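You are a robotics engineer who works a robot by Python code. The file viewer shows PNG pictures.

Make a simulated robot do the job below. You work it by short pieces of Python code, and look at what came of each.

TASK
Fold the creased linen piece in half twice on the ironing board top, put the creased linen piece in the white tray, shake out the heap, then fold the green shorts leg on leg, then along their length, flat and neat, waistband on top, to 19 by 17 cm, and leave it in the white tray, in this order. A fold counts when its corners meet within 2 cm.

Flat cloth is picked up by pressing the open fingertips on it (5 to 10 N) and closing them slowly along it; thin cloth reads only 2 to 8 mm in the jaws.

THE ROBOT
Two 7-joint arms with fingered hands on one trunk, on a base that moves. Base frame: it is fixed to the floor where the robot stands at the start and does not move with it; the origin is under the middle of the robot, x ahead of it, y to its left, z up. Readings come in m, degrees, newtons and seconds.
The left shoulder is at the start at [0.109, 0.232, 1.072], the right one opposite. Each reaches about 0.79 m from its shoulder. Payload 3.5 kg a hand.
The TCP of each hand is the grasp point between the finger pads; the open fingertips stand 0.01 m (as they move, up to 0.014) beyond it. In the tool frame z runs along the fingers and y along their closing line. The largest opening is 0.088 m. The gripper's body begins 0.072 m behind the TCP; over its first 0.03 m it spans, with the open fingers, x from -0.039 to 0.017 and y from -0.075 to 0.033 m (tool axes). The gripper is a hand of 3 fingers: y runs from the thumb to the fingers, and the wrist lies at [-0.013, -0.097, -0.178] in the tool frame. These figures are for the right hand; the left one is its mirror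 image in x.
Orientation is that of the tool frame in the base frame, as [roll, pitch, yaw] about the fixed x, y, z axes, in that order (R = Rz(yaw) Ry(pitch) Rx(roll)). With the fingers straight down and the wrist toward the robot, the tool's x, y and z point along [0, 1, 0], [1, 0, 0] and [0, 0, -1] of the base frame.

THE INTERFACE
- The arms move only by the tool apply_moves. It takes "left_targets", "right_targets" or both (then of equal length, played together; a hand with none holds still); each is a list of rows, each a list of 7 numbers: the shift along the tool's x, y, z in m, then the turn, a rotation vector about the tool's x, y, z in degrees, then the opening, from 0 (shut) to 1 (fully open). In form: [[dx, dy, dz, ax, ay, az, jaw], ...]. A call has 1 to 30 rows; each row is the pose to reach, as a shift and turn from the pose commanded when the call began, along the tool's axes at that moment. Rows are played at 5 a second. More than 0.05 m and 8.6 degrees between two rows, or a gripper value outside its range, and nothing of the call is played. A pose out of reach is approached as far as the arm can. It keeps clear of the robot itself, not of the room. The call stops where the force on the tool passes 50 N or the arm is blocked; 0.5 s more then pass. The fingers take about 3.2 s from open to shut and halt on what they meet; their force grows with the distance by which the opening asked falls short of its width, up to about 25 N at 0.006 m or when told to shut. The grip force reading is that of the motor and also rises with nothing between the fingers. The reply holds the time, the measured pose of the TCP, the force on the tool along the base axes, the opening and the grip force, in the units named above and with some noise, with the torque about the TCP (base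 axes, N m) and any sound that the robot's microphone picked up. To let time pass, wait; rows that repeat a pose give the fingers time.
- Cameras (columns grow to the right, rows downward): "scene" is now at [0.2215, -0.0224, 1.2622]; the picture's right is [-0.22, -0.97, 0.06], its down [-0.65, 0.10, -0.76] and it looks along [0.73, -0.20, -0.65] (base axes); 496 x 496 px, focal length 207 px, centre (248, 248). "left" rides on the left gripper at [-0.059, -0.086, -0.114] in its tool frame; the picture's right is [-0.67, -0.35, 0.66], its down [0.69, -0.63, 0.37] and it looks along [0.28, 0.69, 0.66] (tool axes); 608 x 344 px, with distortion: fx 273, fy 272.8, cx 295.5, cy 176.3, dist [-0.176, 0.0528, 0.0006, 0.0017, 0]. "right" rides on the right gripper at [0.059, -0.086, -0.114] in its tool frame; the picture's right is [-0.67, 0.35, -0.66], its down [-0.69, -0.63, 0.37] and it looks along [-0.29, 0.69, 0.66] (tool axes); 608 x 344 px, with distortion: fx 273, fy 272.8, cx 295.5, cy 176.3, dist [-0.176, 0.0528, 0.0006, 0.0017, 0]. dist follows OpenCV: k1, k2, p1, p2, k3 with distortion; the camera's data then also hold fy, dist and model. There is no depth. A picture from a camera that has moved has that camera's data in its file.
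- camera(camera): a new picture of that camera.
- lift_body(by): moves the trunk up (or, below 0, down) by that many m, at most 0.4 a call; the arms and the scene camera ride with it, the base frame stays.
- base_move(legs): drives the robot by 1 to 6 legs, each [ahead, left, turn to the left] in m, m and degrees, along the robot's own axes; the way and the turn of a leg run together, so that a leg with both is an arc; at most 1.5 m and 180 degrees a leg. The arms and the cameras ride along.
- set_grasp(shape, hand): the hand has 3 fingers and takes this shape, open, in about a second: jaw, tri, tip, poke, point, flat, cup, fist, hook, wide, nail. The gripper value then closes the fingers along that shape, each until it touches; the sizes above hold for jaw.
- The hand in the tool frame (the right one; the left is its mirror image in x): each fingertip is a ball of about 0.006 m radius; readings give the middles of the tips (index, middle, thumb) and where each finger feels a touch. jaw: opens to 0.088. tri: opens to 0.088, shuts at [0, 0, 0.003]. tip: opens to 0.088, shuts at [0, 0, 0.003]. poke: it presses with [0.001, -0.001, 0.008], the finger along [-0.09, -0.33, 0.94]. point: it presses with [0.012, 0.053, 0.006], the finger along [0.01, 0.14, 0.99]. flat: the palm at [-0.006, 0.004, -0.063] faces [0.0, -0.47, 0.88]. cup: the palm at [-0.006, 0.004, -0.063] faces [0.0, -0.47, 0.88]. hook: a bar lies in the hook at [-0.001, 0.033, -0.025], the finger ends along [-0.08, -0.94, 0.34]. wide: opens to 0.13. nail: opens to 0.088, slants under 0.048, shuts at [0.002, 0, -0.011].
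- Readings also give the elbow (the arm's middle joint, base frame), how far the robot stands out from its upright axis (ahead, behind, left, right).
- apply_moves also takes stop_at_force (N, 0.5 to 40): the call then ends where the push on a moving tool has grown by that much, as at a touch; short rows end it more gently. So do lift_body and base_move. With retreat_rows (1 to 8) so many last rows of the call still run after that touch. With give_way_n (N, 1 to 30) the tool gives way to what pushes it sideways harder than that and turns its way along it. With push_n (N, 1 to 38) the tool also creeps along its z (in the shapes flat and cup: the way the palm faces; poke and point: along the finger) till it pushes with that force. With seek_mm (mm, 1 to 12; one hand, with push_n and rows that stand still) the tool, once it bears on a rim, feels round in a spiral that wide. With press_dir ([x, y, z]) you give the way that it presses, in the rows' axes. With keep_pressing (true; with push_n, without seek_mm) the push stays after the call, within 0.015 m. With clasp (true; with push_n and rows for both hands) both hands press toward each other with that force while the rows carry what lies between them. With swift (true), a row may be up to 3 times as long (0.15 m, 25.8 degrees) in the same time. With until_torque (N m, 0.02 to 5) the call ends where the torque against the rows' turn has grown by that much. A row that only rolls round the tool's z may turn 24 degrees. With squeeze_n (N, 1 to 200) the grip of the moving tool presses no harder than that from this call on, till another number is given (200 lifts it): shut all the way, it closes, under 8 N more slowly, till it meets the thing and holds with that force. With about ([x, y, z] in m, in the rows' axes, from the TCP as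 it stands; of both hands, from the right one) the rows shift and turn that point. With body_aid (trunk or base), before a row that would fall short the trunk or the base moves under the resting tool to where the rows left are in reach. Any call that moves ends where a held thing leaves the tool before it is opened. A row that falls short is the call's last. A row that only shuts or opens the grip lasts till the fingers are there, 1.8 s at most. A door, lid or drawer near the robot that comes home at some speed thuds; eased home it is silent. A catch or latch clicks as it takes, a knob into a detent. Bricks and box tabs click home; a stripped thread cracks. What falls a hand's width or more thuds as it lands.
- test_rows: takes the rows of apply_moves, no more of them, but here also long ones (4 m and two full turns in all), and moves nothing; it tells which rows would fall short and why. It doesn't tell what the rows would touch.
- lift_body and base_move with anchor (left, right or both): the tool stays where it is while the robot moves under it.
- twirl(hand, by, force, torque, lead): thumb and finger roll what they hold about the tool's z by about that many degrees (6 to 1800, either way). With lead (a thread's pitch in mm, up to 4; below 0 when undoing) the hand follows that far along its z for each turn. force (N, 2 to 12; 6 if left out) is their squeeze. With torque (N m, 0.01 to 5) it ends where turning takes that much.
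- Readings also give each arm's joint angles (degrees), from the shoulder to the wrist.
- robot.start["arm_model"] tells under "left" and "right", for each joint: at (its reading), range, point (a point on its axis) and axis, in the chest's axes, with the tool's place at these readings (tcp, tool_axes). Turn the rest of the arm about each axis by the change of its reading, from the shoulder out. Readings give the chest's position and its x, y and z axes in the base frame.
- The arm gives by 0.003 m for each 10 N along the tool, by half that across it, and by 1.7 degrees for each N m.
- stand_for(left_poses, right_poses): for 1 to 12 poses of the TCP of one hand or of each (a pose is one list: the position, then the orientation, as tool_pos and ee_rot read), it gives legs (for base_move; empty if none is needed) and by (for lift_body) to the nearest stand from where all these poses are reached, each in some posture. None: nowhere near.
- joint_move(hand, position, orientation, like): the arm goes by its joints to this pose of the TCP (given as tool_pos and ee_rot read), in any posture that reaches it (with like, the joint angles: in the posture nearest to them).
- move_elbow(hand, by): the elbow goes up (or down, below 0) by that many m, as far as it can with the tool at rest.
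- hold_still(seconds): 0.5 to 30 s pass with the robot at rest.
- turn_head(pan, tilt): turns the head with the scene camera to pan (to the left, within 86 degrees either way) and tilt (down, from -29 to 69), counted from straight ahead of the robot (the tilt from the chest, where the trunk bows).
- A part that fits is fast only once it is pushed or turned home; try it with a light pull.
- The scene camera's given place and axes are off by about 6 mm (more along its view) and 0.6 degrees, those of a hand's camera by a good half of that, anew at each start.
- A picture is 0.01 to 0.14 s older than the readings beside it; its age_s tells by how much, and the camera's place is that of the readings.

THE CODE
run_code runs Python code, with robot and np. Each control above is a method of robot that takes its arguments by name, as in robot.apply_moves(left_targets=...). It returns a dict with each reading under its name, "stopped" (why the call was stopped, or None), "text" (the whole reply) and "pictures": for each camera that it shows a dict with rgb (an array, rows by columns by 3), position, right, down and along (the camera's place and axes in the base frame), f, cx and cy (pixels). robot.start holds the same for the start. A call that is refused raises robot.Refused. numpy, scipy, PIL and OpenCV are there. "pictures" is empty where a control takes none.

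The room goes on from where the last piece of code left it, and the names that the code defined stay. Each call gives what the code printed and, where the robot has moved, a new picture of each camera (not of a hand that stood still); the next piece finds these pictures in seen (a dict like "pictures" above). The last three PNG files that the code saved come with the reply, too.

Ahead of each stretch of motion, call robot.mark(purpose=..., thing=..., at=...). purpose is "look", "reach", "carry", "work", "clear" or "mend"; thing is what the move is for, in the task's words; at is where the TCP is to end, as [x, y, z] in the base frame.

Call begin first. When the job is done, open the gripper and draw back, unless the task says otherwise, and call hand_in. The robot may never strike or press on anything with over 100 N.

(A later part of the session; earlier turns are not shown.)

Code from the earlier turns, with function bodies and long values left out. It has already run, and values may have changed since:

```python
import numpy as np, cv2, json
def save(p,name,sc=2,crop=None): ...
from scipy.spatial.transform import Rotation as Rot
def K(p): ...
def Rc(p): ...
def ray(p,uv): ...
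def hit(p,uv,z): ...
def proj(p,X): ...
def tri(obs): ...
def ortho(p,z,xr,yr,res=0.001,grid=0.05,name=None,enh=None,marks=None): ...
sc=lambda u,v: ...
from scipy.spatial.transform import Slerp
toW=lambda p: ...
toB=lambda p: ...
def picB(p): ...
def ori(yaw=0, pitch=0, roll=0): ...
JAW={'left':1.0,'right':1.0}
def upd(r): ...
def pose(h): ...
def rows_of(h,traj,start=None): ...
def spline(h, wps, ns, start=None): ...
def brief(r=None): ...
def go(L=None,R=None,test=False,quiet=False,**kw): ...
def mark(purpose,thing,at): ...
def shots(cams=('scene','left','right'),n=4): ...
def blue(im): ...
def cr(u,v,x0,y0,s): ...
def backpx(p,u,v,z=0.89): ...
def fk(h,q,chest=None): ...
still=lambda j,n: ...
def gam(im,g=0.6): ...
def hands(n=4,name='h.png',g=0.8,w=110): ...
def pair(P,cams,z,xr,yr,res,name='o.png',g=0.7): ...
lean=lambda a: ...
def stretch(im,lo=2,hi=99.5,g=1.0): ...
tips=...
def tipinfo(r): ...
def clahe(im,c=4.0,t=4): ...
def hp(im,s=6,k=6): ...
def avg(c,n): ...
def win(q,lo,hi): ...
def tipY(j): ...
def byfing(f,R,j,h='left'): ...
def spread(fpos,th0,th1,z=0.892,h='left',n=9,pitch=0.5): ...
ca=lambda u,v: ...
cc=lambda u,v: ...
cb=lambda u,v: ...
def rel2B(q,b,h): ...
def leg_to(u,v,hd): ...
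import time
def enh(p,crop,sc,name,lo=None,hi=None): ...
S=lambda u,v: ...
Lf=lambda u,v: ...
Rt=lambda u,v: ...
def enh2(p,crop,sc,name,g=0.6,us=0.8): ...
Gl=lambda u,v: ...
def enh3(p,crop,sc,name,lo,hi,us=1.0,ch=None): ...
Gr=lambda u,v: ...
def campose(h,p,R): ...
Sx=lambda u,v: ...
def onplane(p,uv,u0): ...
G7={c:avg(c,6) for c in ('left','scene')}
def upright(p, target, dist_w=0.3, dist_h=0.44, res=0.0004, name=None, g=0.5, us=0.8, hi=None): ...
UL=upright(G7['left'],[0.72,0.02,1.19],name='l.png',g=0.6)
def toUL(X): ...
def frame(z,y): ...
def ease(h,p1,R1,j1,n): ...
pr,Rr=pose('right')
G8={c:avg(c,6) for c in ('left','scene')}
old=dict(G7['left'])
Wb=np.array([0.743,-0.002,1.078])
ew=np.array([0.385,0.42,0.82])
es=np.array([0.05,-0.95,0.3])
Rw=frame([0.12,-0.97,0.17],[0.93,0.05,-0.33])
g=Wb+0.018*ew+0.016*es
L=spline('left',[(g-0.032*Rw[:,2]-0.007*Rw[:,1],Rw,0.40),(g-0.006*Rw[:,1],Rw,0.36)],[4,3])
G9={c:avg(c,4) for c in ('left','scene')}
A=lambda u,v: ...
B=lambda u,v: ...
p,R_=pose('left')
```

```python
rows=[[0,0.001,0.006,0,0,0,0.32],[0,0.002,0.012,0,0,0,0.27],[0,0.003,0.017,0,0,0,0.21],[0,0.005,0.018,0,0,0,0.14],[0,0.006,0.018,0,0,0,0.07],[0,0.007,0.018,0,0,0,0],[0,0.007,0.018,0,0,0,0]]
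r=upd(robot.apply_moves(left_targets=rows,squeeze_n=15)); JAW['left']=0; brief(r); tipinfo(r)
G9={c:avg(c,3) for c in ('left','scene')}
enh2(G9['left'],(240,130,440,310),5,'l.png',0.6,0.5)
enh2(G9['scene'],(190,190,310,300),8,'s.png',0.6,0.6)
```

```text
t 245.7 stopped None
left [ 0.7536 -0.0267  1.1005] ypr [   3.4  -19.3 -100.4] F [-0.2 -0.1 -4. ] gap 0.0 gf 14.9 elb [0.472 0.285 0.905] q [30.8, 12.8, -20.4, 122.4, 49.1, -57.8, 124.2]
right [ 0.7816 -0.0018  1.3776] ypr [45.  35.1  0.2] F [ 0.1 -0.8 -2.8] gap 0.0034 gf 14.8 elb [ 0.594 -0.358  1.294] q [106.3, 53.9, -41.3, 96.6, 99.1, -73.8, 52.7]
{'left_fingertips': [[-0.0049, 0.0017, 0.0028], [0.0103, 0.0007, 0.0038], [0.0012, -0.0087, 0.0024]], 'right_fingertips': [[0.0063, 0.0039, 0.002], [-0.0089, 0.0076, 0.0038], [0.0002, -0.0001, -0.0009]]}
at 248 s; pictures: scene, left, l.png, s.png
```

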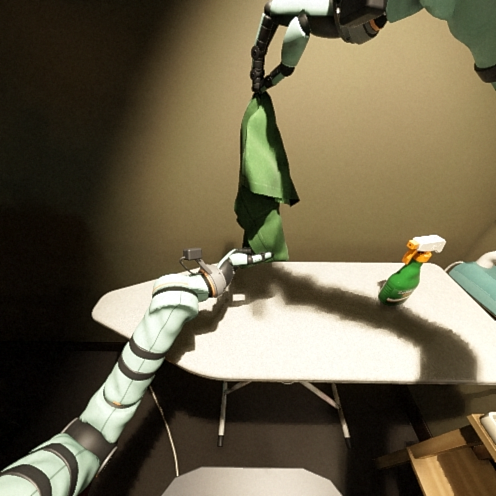

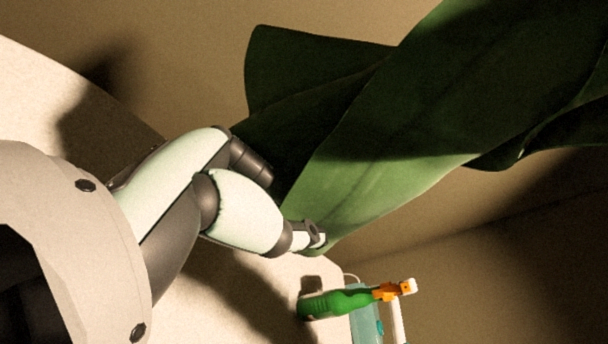

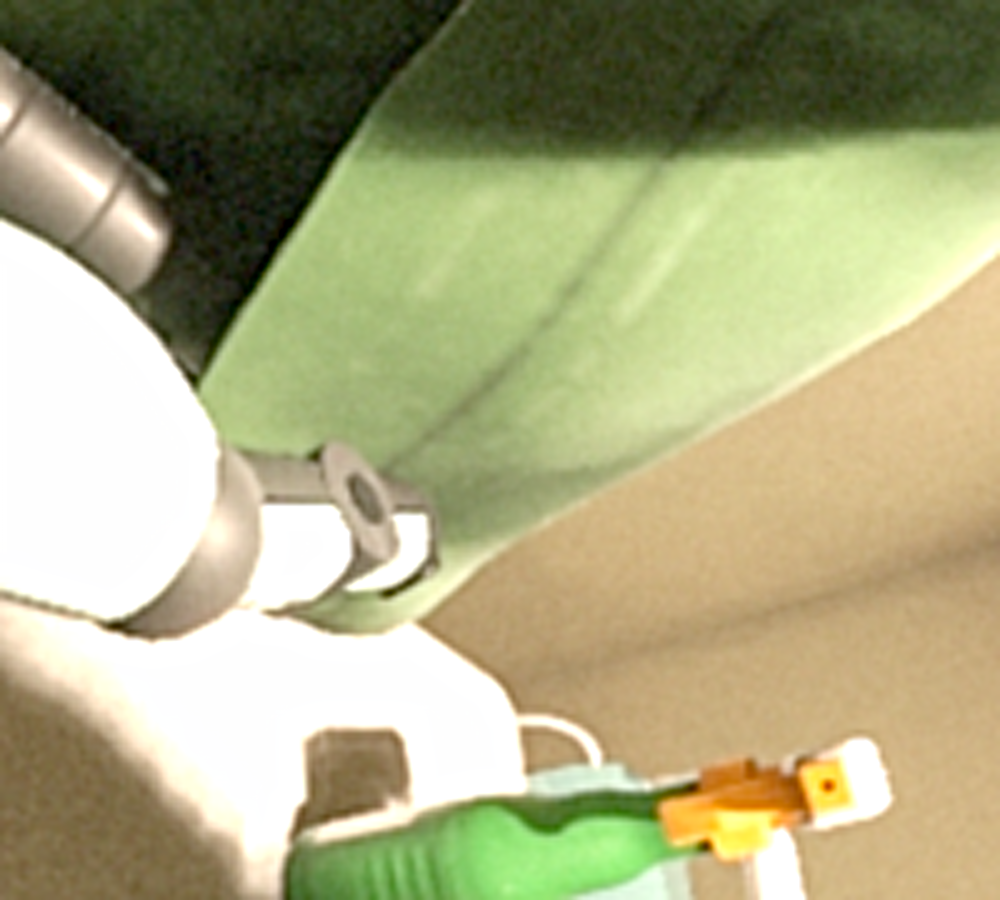

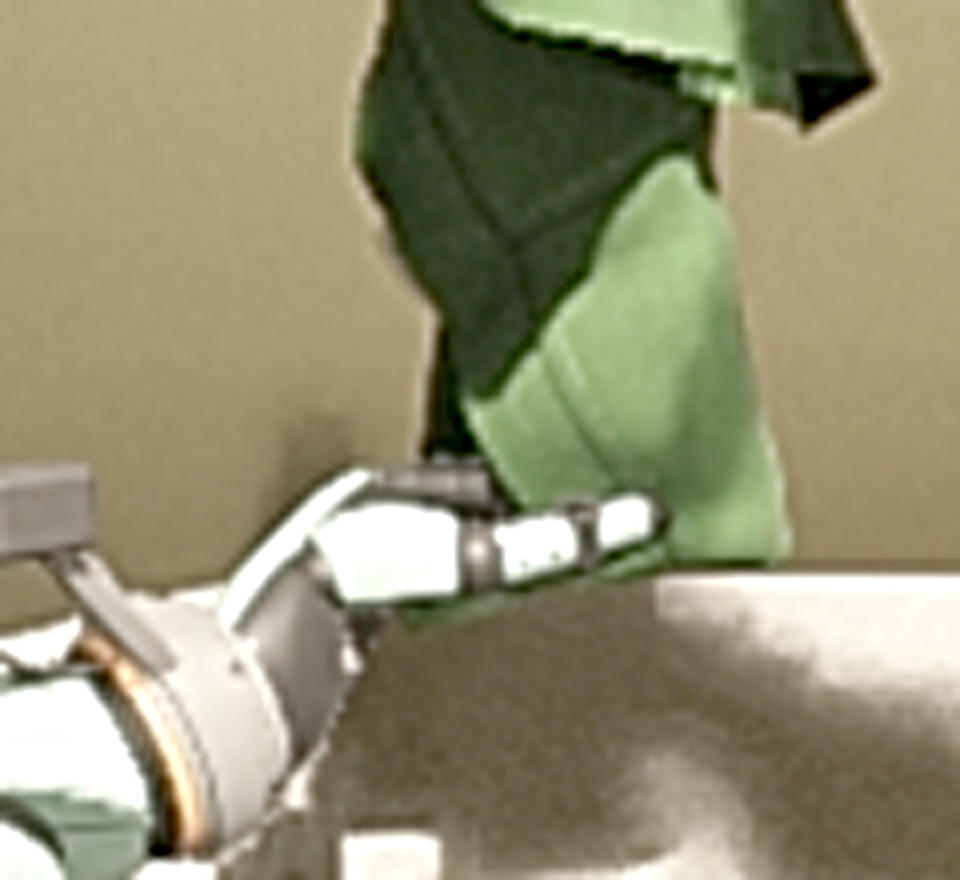

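```python
RL1=ori(-10,15,-45); RR1=ori(10,0,55)
pl,Rl=pose('left'); pr,Rr=pose('right')
sl=Slerp([0,1],Rot.from_matrix([Rl,RL1])); sr=Slerp([0,1],Rot.from_matrix([Rr,RR1]))
L=spline('left',[([0.76,0.06,1.20],sl(0.35).as_matrix(),0),([0.77,0.10,1.32],sl(0.7).as_matrix(),0),([0.77,0.06,1.38],RL1,0)],[5,5,5])
R=spline('right',[([0.78,-0.09,1.36],sr(0.35).as_matrix(),0),([0.775,-0.13,1.27],sr(0.7).as_matrix(),0),([0.765,-0.06,1.16],RR1,0)],[5,5,5])
print(np.round([np.linalg.norm(a[0]-b[0]) for a,b in zip(L,R)],3))
r=go(L=L,R=R,test=True)
```

```text
[0.26  0.245 0.234 0.226 0.22  0.214 0.212 0.216 0.226 0.235 0.241 0.243
 0.244 0.246 0.251]
every row is in reach
left fingertips at the last pose, as now bent (base frame): [[0.738, 0.233, 1.381], [0.738, 0.243, 1.37], [0.729, 0.237, 1.375]]
right fingertips at the last pose, as now bent (base frame): [[0.758, 0.127, 1.164], [0.766, 0.122, 1.151], [0.758, 0.12, 1.161]]
at 248 s; pictures: scene
```

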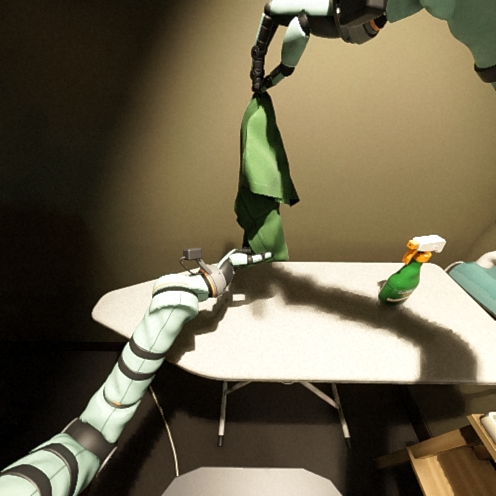

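```python
mark('work','green shorts (hang them by the waist corner)',[0.77,0.06,1.38])
r=go(L=L,R=R); tipinfo(r)
G10={c:avg(c,3) for c in ('left','scene','right')}
enh2(G10['scene'],(150,50,370,330),4,'s.png',0.6,0.6)
```

```text
t 251.7 stopped None
left [0.7717 0.0605 1.3791] ypr [-10.1  14.6 -45.1] F [ 1.   1.  -2.2] gap 0.0 gf 15.2 elb [0.601 0.373 1.239] q [93.8, 49.6, -20.2, 94.9, 109.4, -94.4, 93.5]
right [ 0.7655 -0.0597  1.1604] ypr [10.  -0.  54.8] F [-1.5 -2.4  0.4] gap 0.0001 gf 15.6 elb [ 0.543 -0.458  1.176] q [71.3, 68.8, -42.9, 115.8, 101.5, -50.4, 88.4]
{'left_fingertips': [[-0.004, 0.0019, 0.0028], [0.0099, 0.0001, 0.0032], [0.0014, -0.0075, 0.0034]], 'right_fingertips': [[0.0048, 0.0046, 0.0029], [-0.0096, 0.0095, 0.0043], [-0.0009, 0.0022, 0.0002]]}
at 253 s; pictures: scene, right, left, s.png
```

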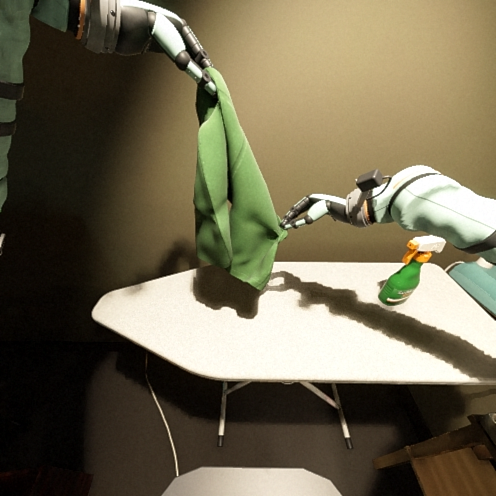

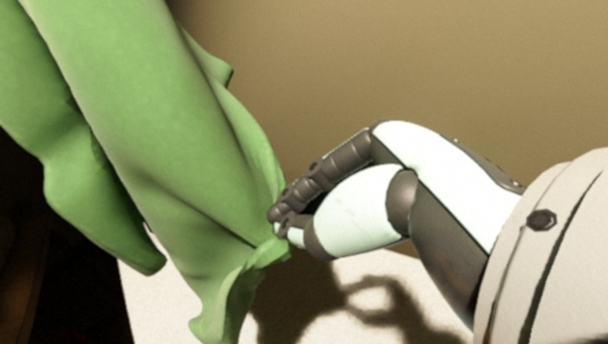

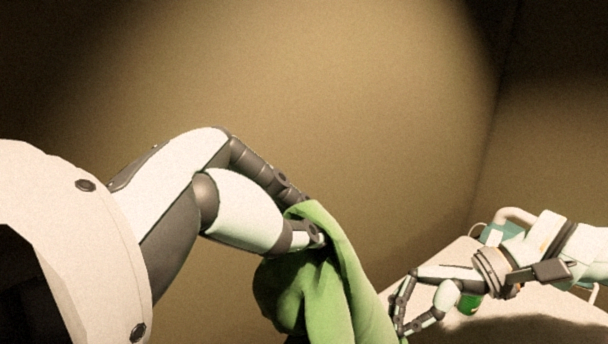

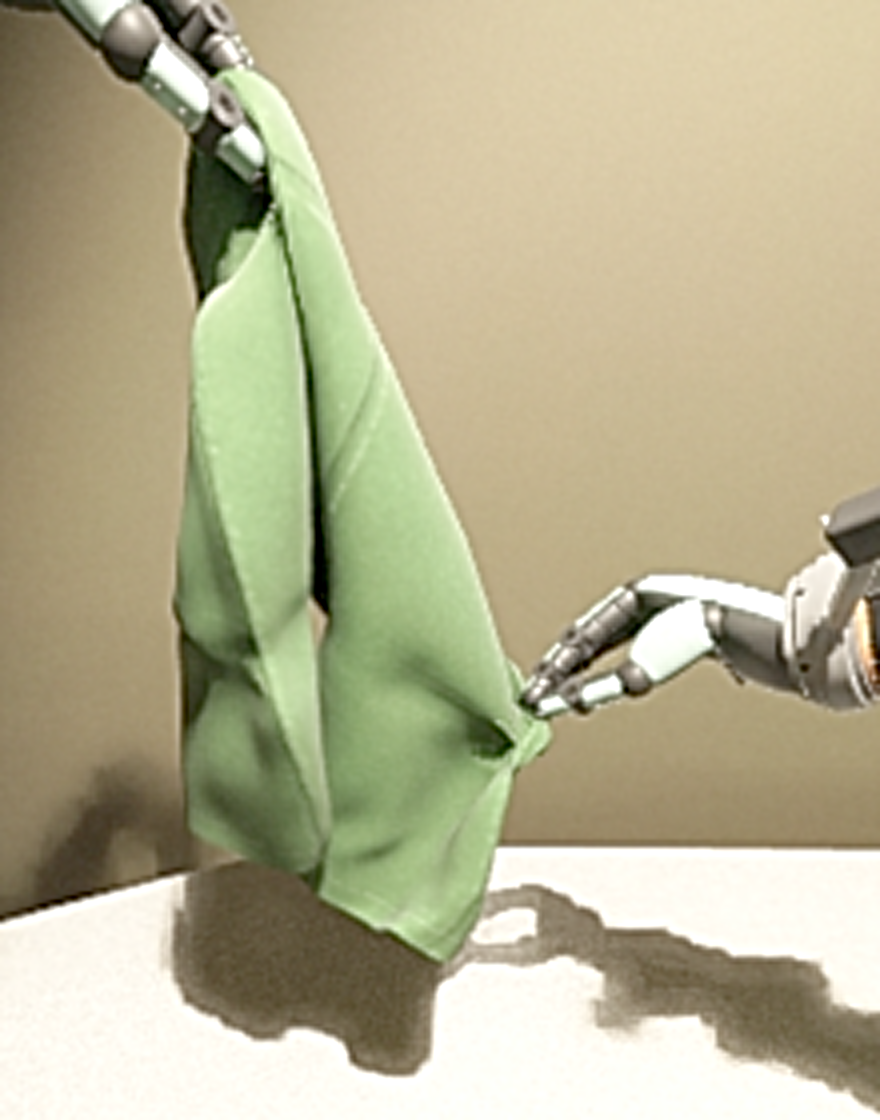

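```python
pr,Rr=pose('right')
mark('reach','green shorts (other waist corner)',[0.77,-0.13,1.16])
R=spline('right',[(pr+[0,0.004,-0.004],Rr,0.14),(pr+[0,-0.03,0.005],ori(10,0,62),0.32),([0.77,-0.13,1.16],ori(10,0,72),0.5)],[2,3,3])
r=go(R=R)
time.sleep(2.5)
G11={c:avg(c,3) for c in ('scene','right')}
enh2(G11['scene'],(150,50,370,330),4,'s.png',0.6,0.6)
save(gam(G11['right']['rgb'],0.7),'r.png',2)
```

```text
t 256.2 stopped None
left [0.7713 0.0597 1.3794] ypr [-10.1  14.6 -45.1] F [ 0.8  2.  -1.7] gap 0.0 gf 14.8 elb [0.602 0.373 1.24 ] q [93.9, 49.5, -20.2, 94.9, 109.3, -94.4, 93.6]
right [ 0.7689 -0.1287  1.1601] ypr [ 9.7  0.2 72.2] F [ 0.1 -1.8  0.5] gap 0.043 gf 0.0 elb [ 0.488 -0.494  1.127] q [48.5, 72.6, -26.2, 112.7, 123.7, -39.2, 61.8]
at 260 s; pictures: scene, right, s.png, r.png
```

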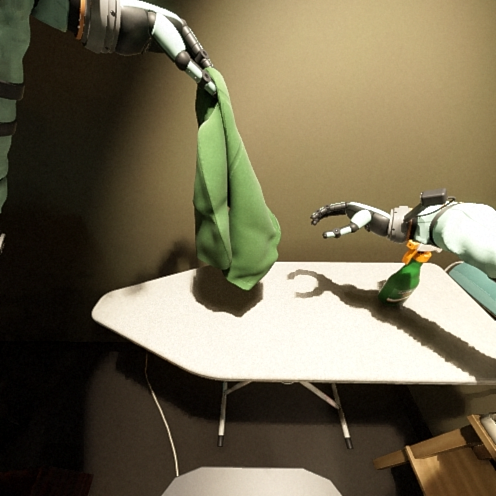

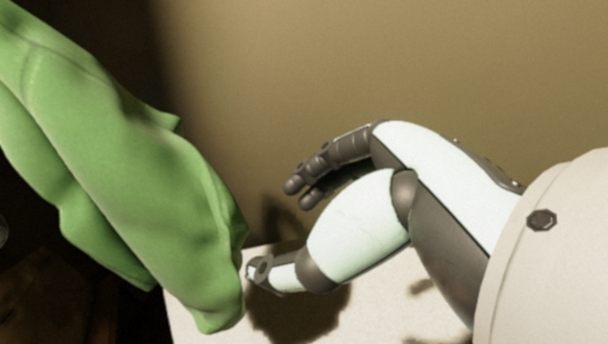

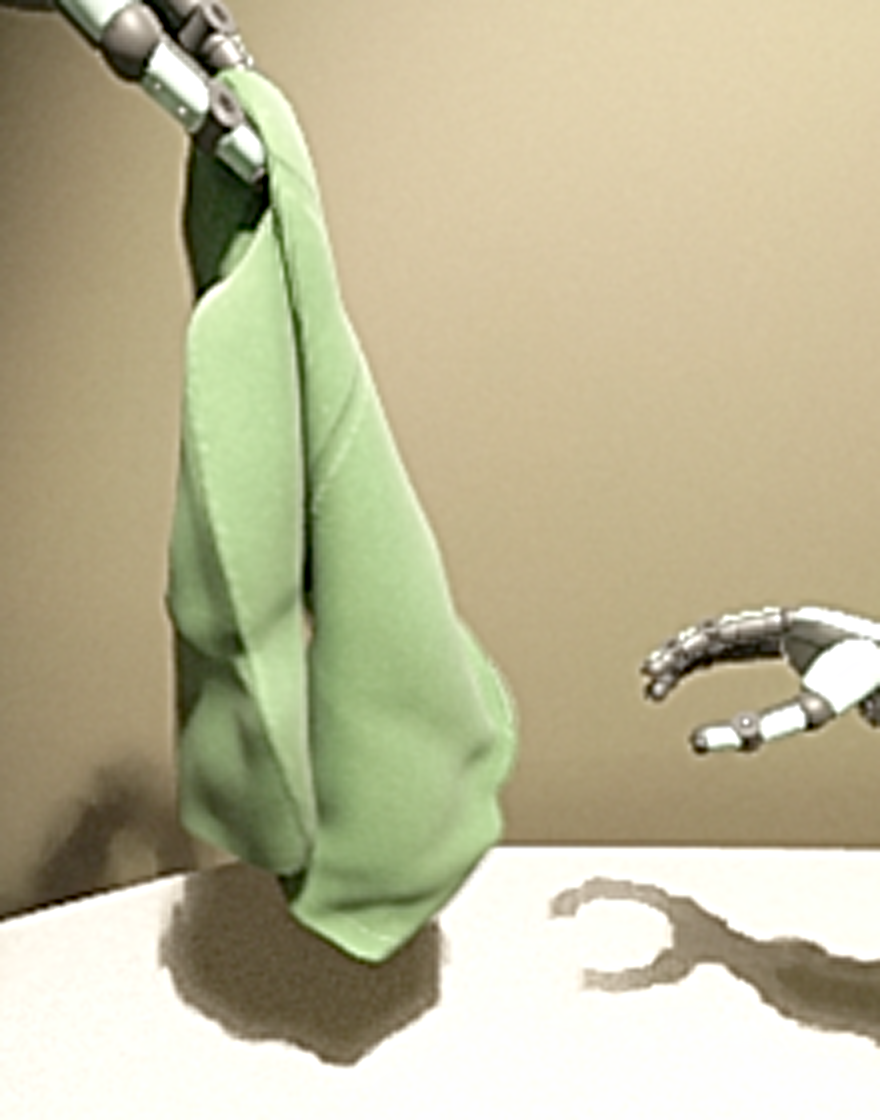

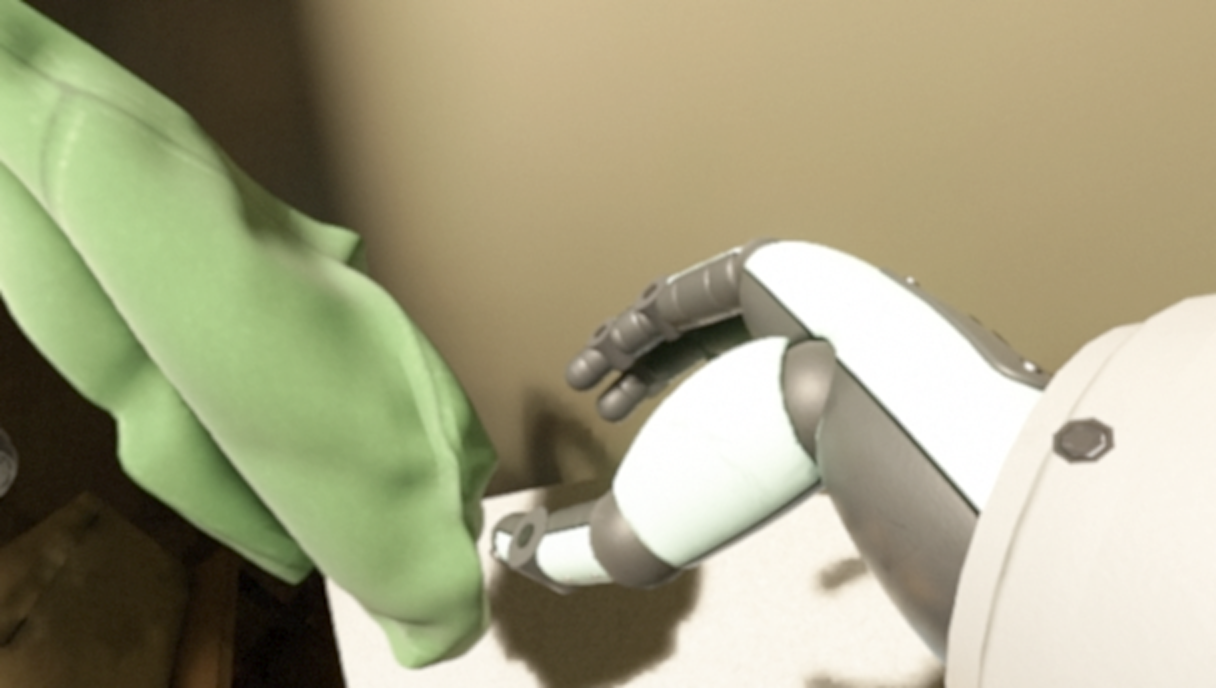

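```python
G11={c:avg(c,8) for c in ('scene','right','left')}
UR=upright(G11['right'],[0.78,0.03,1.17],name='r.png',g=1.3,us=1.5)
US=upright(G11['scene'],[0.77,0.04,1.17],name='s.png',g=1.0)
enh2(G11['left'],(230,180,440,344),5,'l.png',0.8,0.8)
```

```text
at 260 s; pictures: r.png, s.png, l.png
```

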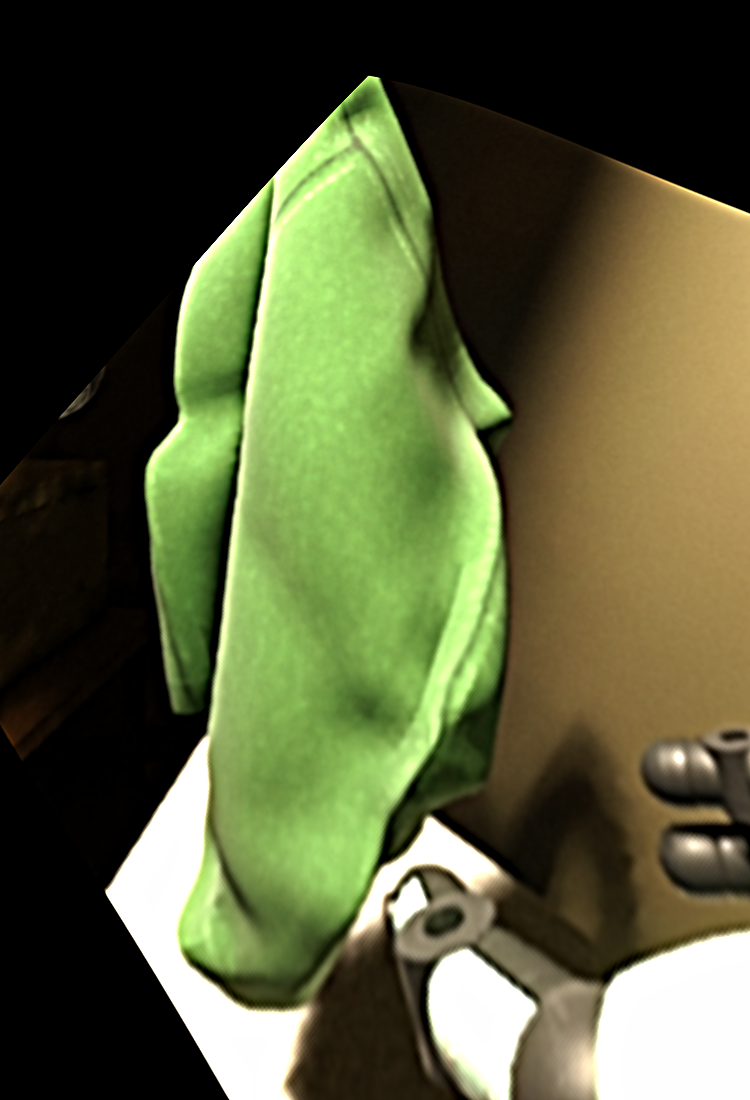

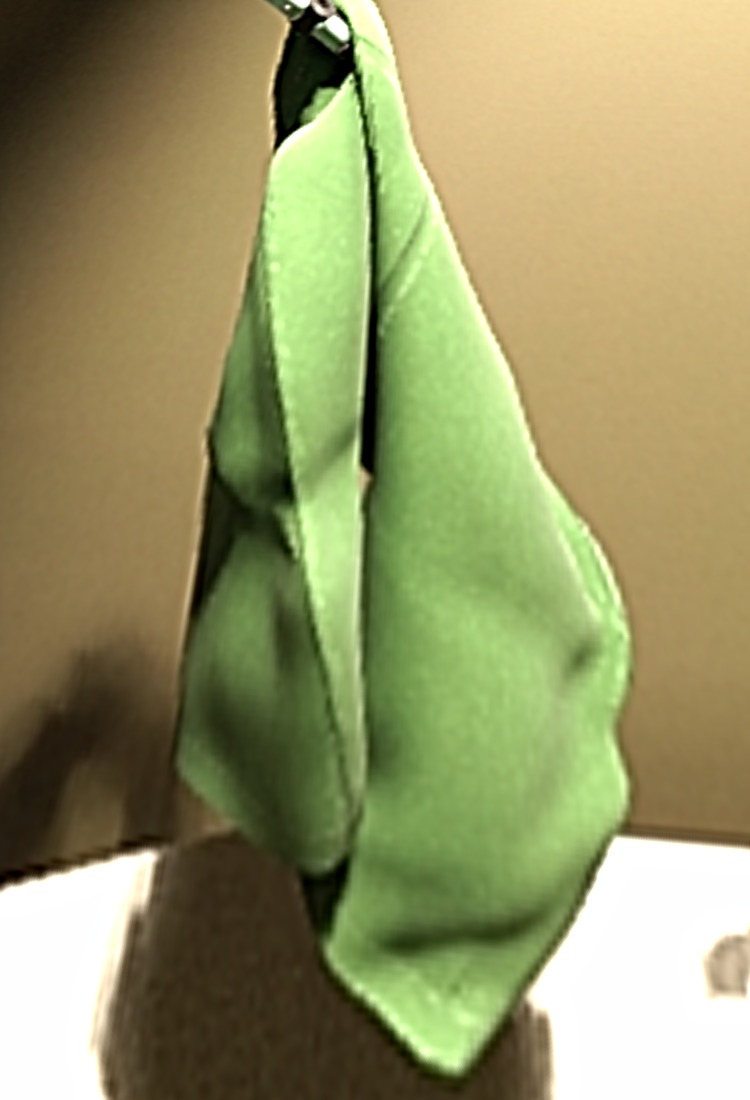

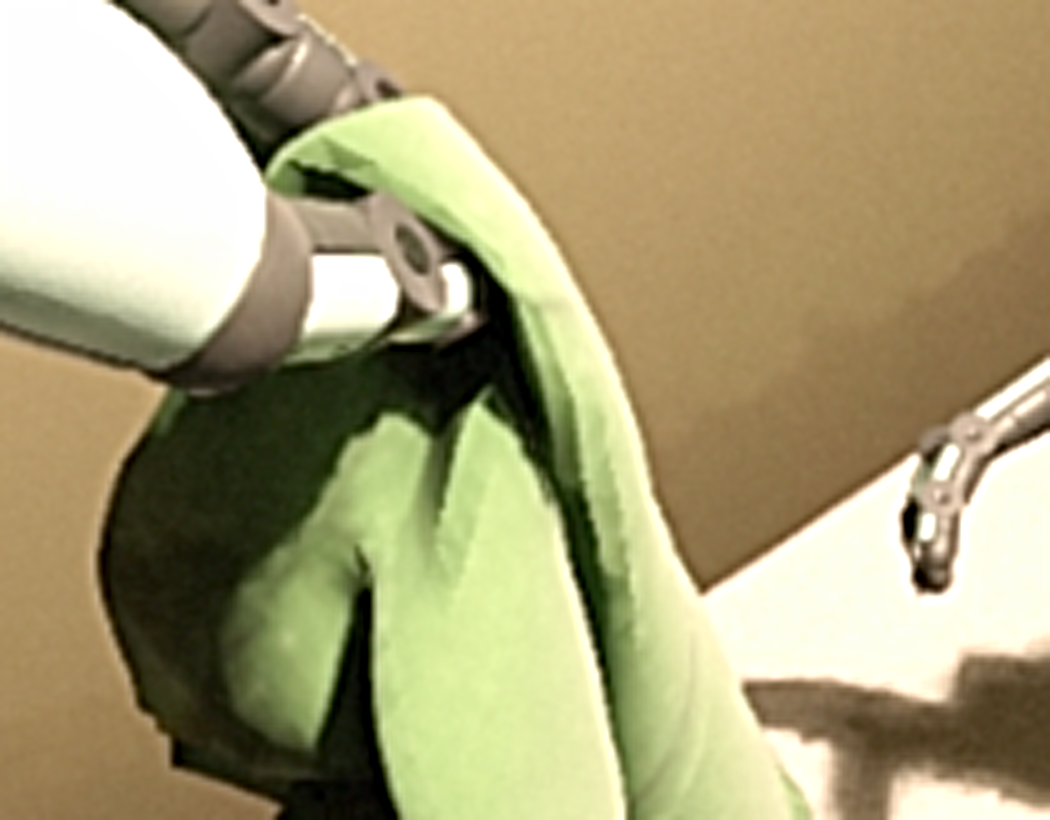

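```python
pl,Rl=pose('left')
Rz=lambda a:Rot.from_euler('z',a,degrees=True).as_matrix()
L=ease('left',pl+[0.0,0.0,0.0],Rz(-55)@Rl,0,11)
r=go(L=L,test=True)
mark('work','green shorts (bring the other waist corner round)',pl)
r=go(L=L)
time.sleep(2.0)
G12={c:avg(c,5) for c in ('scene','right','left')}
UR=upright(G12['right'],[0.78,0.03,1.17],name='r.png',g=1.1,us=1.5)
US=upright(G12['scene'],[0.77,0.04,1.17],name='s.png',g=0.9)
enh2(G12['left'],(230,180,440,344),5,'l.png',0.8,0.8)
```

```text
every row is in reach
left fingertips at the last pose, as now bent (base frame): [[0.733, 0.234, 1.381], [0.741, 0.24, 1.37], [0.731, 0.243, 1.375]]
t 263.0 stopped None
left [0.7727 0.0592 1.3794] ypr [-65.   14.9 -44.9] F [-0.3 -0.1 -3.5] gap 0.0 gf 14.8 elb [0.622 0.264 1.283] q [108.0, 30.2, -11.2, 36.7, 159.6, -133.9, 50.6]
right [ 0.7699 -0.1298  1.1595] ypr [ 9.7  0.2 72.2] F [-0.2 -1.6  0.5] gap 0.043 gf 0.0 elb [ 0.488 -0.495  1.126] q [48.7, 72.9, -25.9, 112.8, 124.0, -39.3, 62.0]
at 265 s; pictures: scene, left, r.png, s.png, l.png
```

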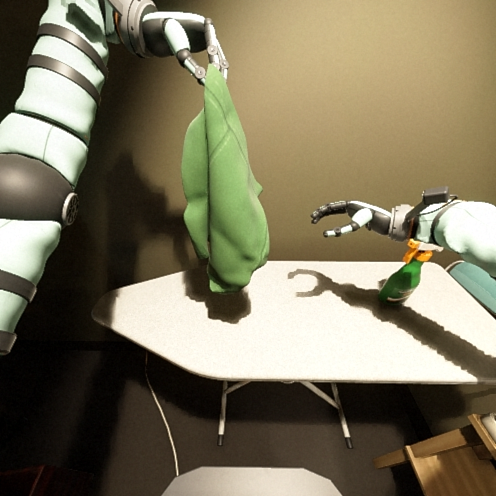

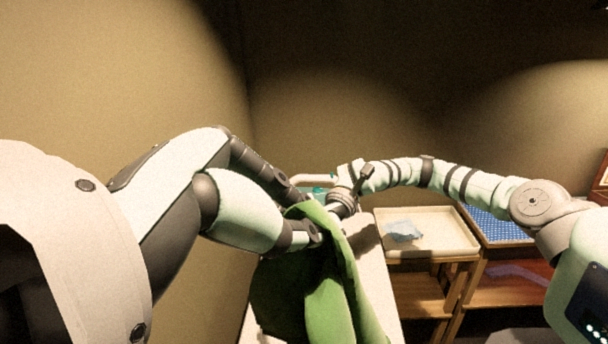

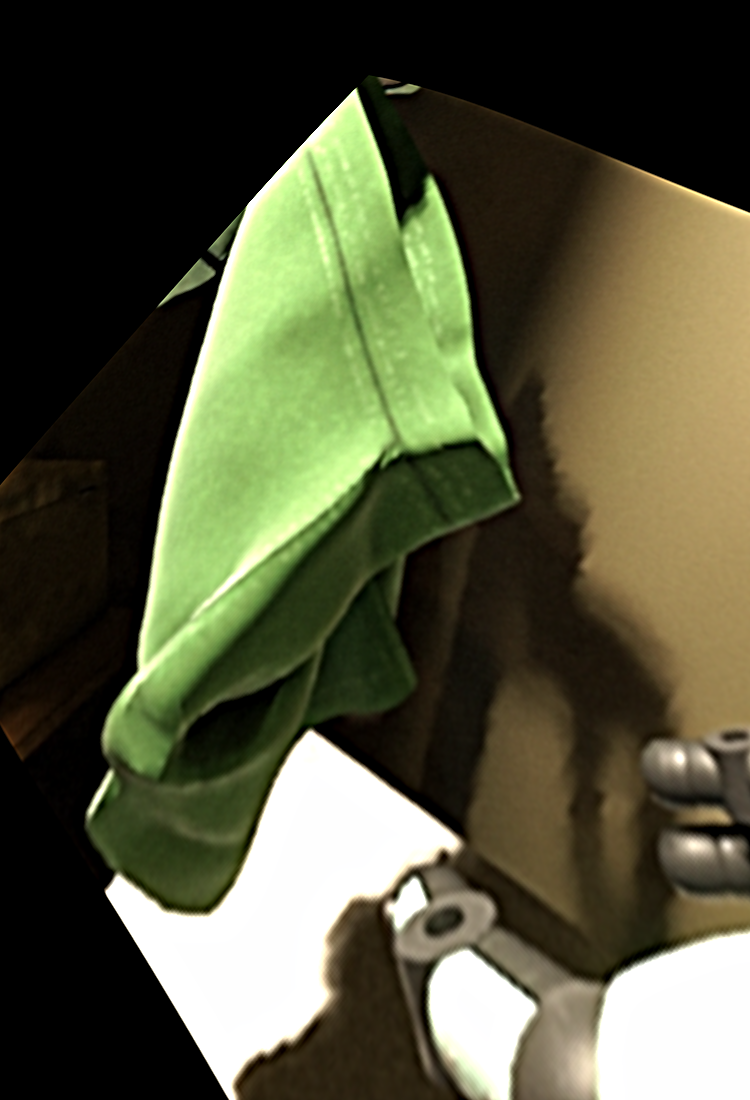

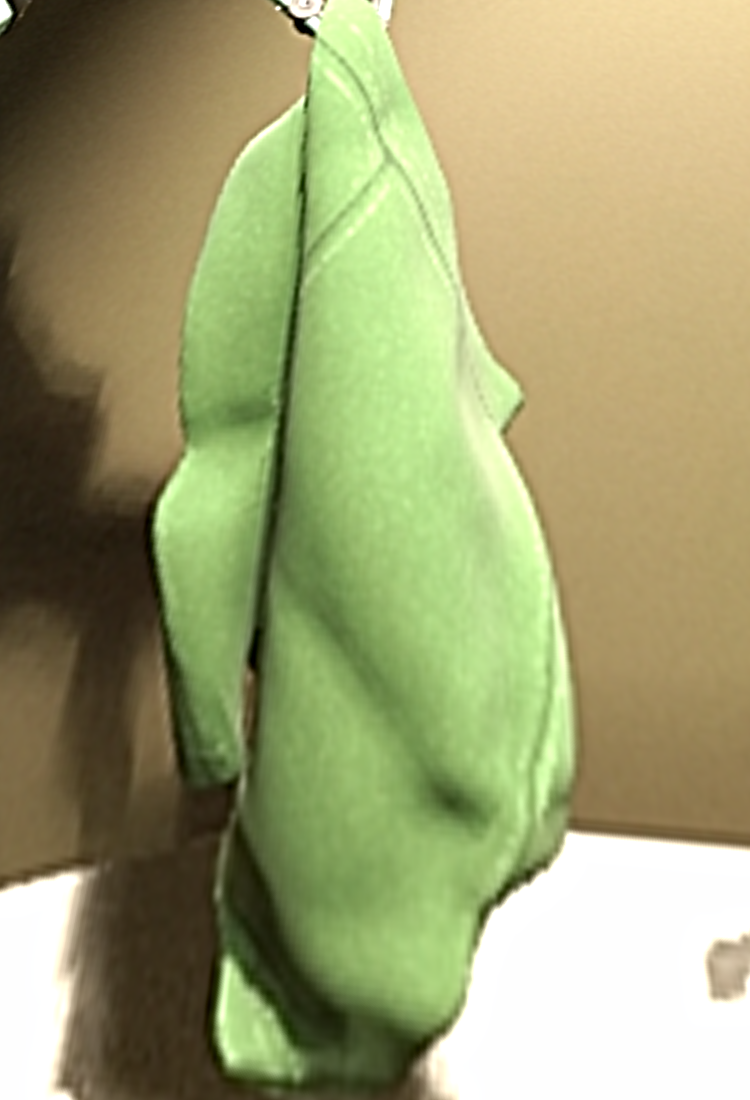

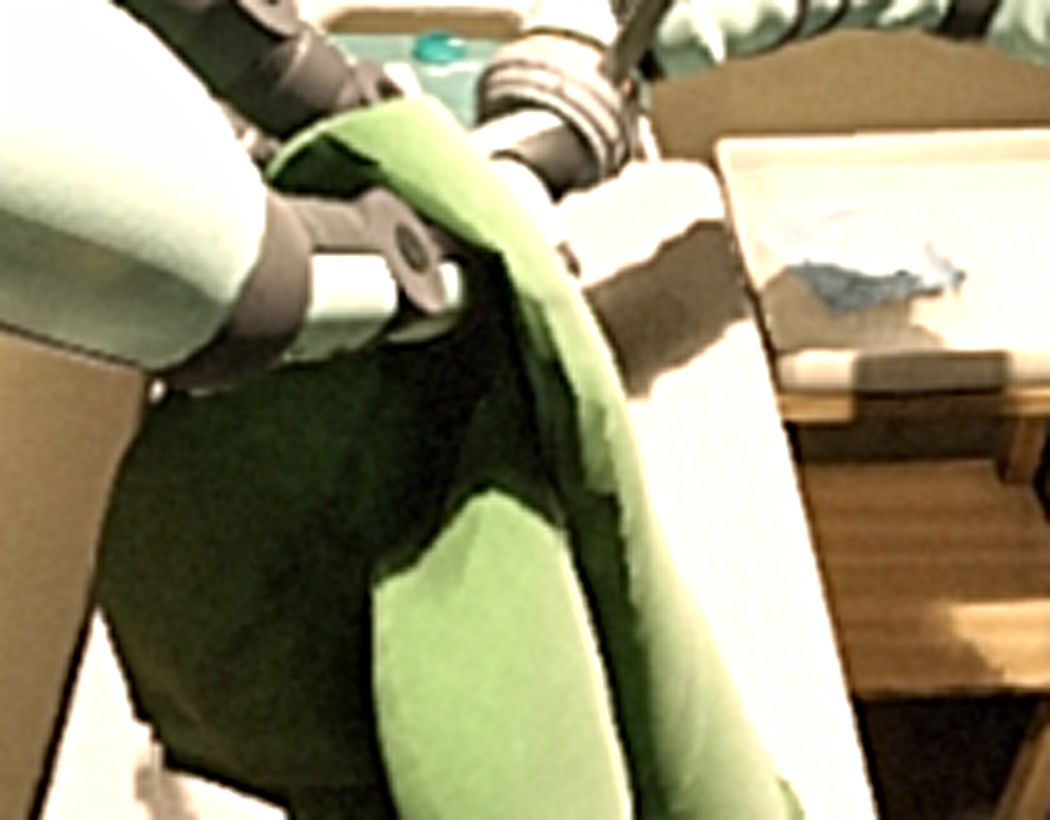

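```python
G12={c:avg(c,10) for c in ('scene','right')}
enh2(G12['right'],(110,60,240,190),8,'r.png',1.0,1.2)
enh2(G12['scene'],(235,160,285,220),16,'s.png',0.9,0.8)
enh2(G11['right'],(130,80,210,160),10,'r0.png',1.0,1.2)
UR=upright(G12['right'],[0.78,0.03,1.17]); US=upright(G12['scene'],[0.77,0.04,1.17])
for a in ((475,440),(520,497),(395,447)):
    for b in ((522,400),(500,432)):
        print(a,b,tri([UR(*a),US(*b)]))
```

```text
(475, 440) (522, 400) (array([ 0.8003, -0.0199,  1.2196]), [array([-0. , -0.1]), array([-0. ,  0.1])])
(475, 440) (500, 432) (array([ 0.8015, -0.011 ,  1.2123]), [array([1.6, 7.7]), array([ 0.3, -3.5])])
(520, 497) (522, 400) (array([ 0.819 , -0.0212,  1.205 ]), [array([-1.8, -6.8]), array([-0.1,  3.2])])
(520, 497) (500, 432) (array([ 0.8217, -0.0113,  1.1964]), [array([0.2, 0.8]), array([ 0. , -0.4])])
(395, 447) (522, 400) (array([ 0.7746, -0.0185,  1.2239]), [array([-2.3, -7.9]), array([-0.1,  3.7])])
(395, 447) (500, 432) (array([ 0.7752, -0.0097,  1.217 ]), [array([-0.1, -0.3]), array([-0. ,  0.1])])
at 265 s; pictures: r.png, s.png, r0.png
```

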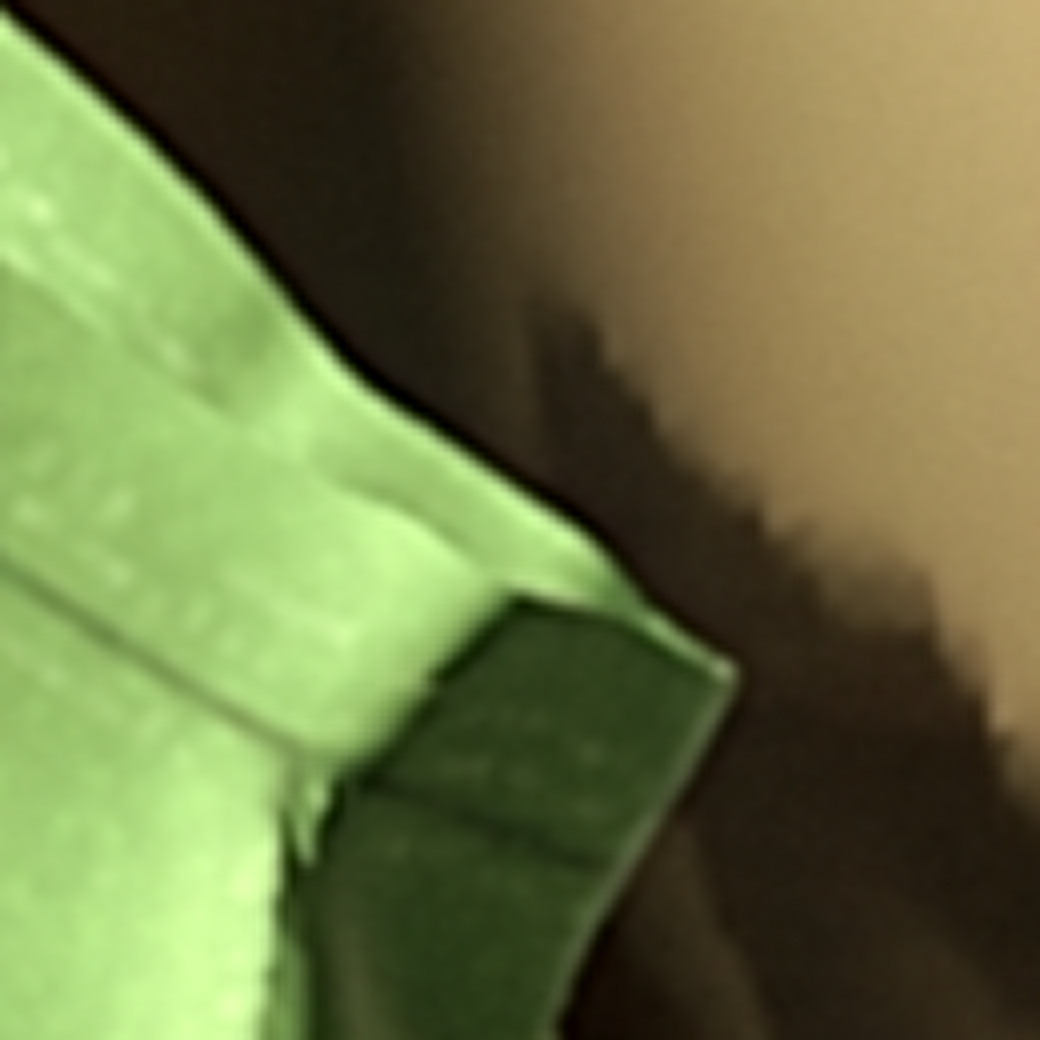

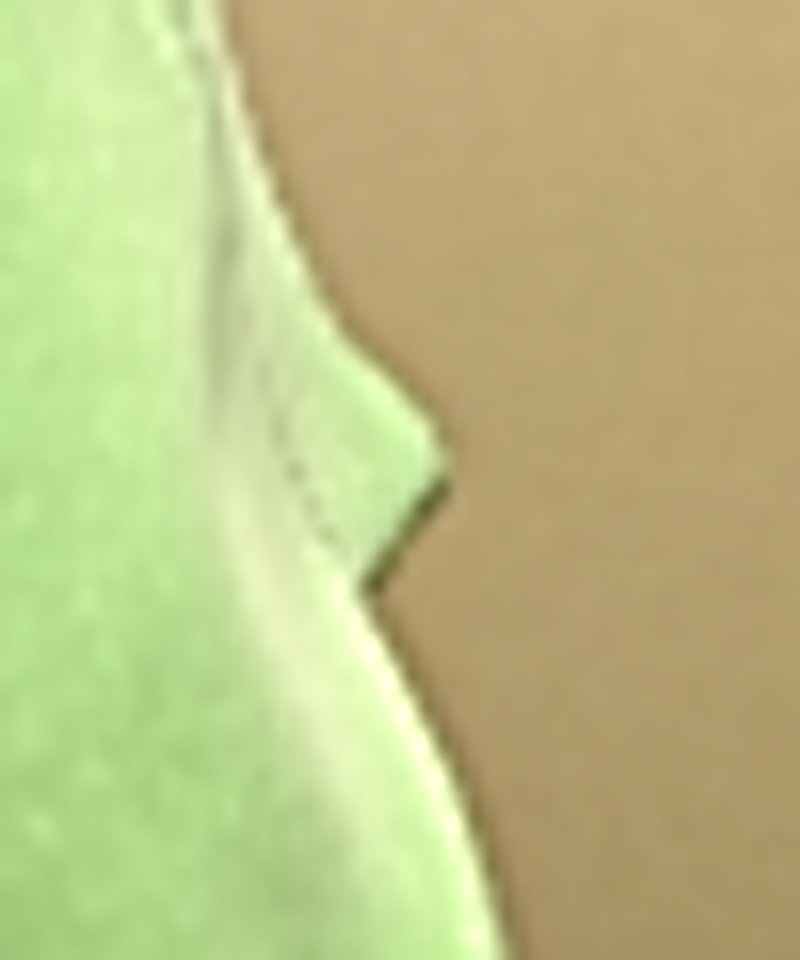

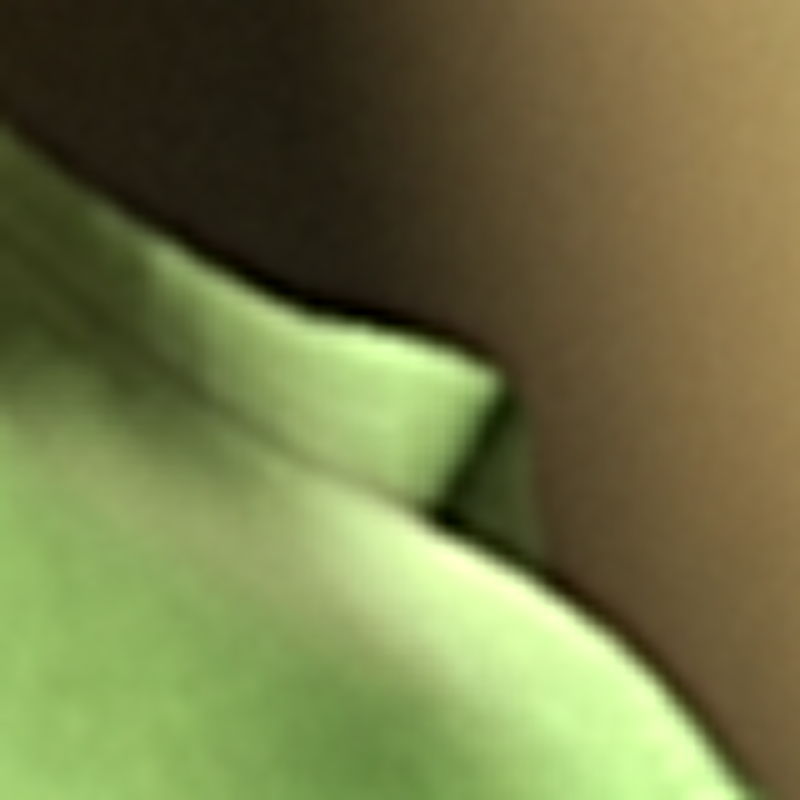

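```python
A8=lambda u,v:(G8['left'],(u/2-.25,v/2-.25)); B8=lambda u,v:(G8['scene'],cr(u,v,190,190,8))
J8=tri([A8(1030,20),B8(480,250)]); print('junction G8',J8)
print('len to Wb seam end', np.linalg.norm(J8[0]-[0.7627,-0.0018,1.1433])+np.linalg.norm(np.array([0.7627,-0.0018,1.1433])-[0.7456,-0.0309,1.0849]))
UR1=upright(G11['right'],[0.78,0.03,1.17]); US1=upright(G11['scene'],[0.77,0.04,1.17])
J11=tri([UR1(358,147),US1(435,200)]); print('junction G11',J11)
plc=np.array([0.772,0.0595,0])
Jr=Rz(-55)@(J11[0]-plc)+plc; print('rotated',Jr, proj(G12['scene'],[Jr]), US(390,158)[1])
print('len to ridge1',np.linalg.norm(Jr-[0.7752,-0.0097,1.217]), 'to pinch',np.linalg.norm(Jr-pose('left')[0]))
enh2(G12['scene'],(175,20,265,150),9,'s.png',0.8,0.8)
enh2(G12['right'],(0,0,260,280),4,'r.png',0.7,1.0)
```

```text
junction G8 (array([0.7459, 0.0302, 1.2158]), [array([-4.6, 87.8]), array([-14.7, -14.6])])
len to Wb seam end 0.1484612540566855
junction G11 (array([0.7662, 0.0134, 1.3182]), [array([ 5.7, 11. ]), array([ 1.6, -5.1])])
rotated [0.73091035 0.03780921 1.3182    ] [[224.44780171 140.2842889 ]] (np.float64(229.3115692138672), np.float64(127.67579650878906))
len to ridge1 0.12025031469061372 to pinch 0.07709942692525197
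at 265 s; pictures: s.png, r.png
```

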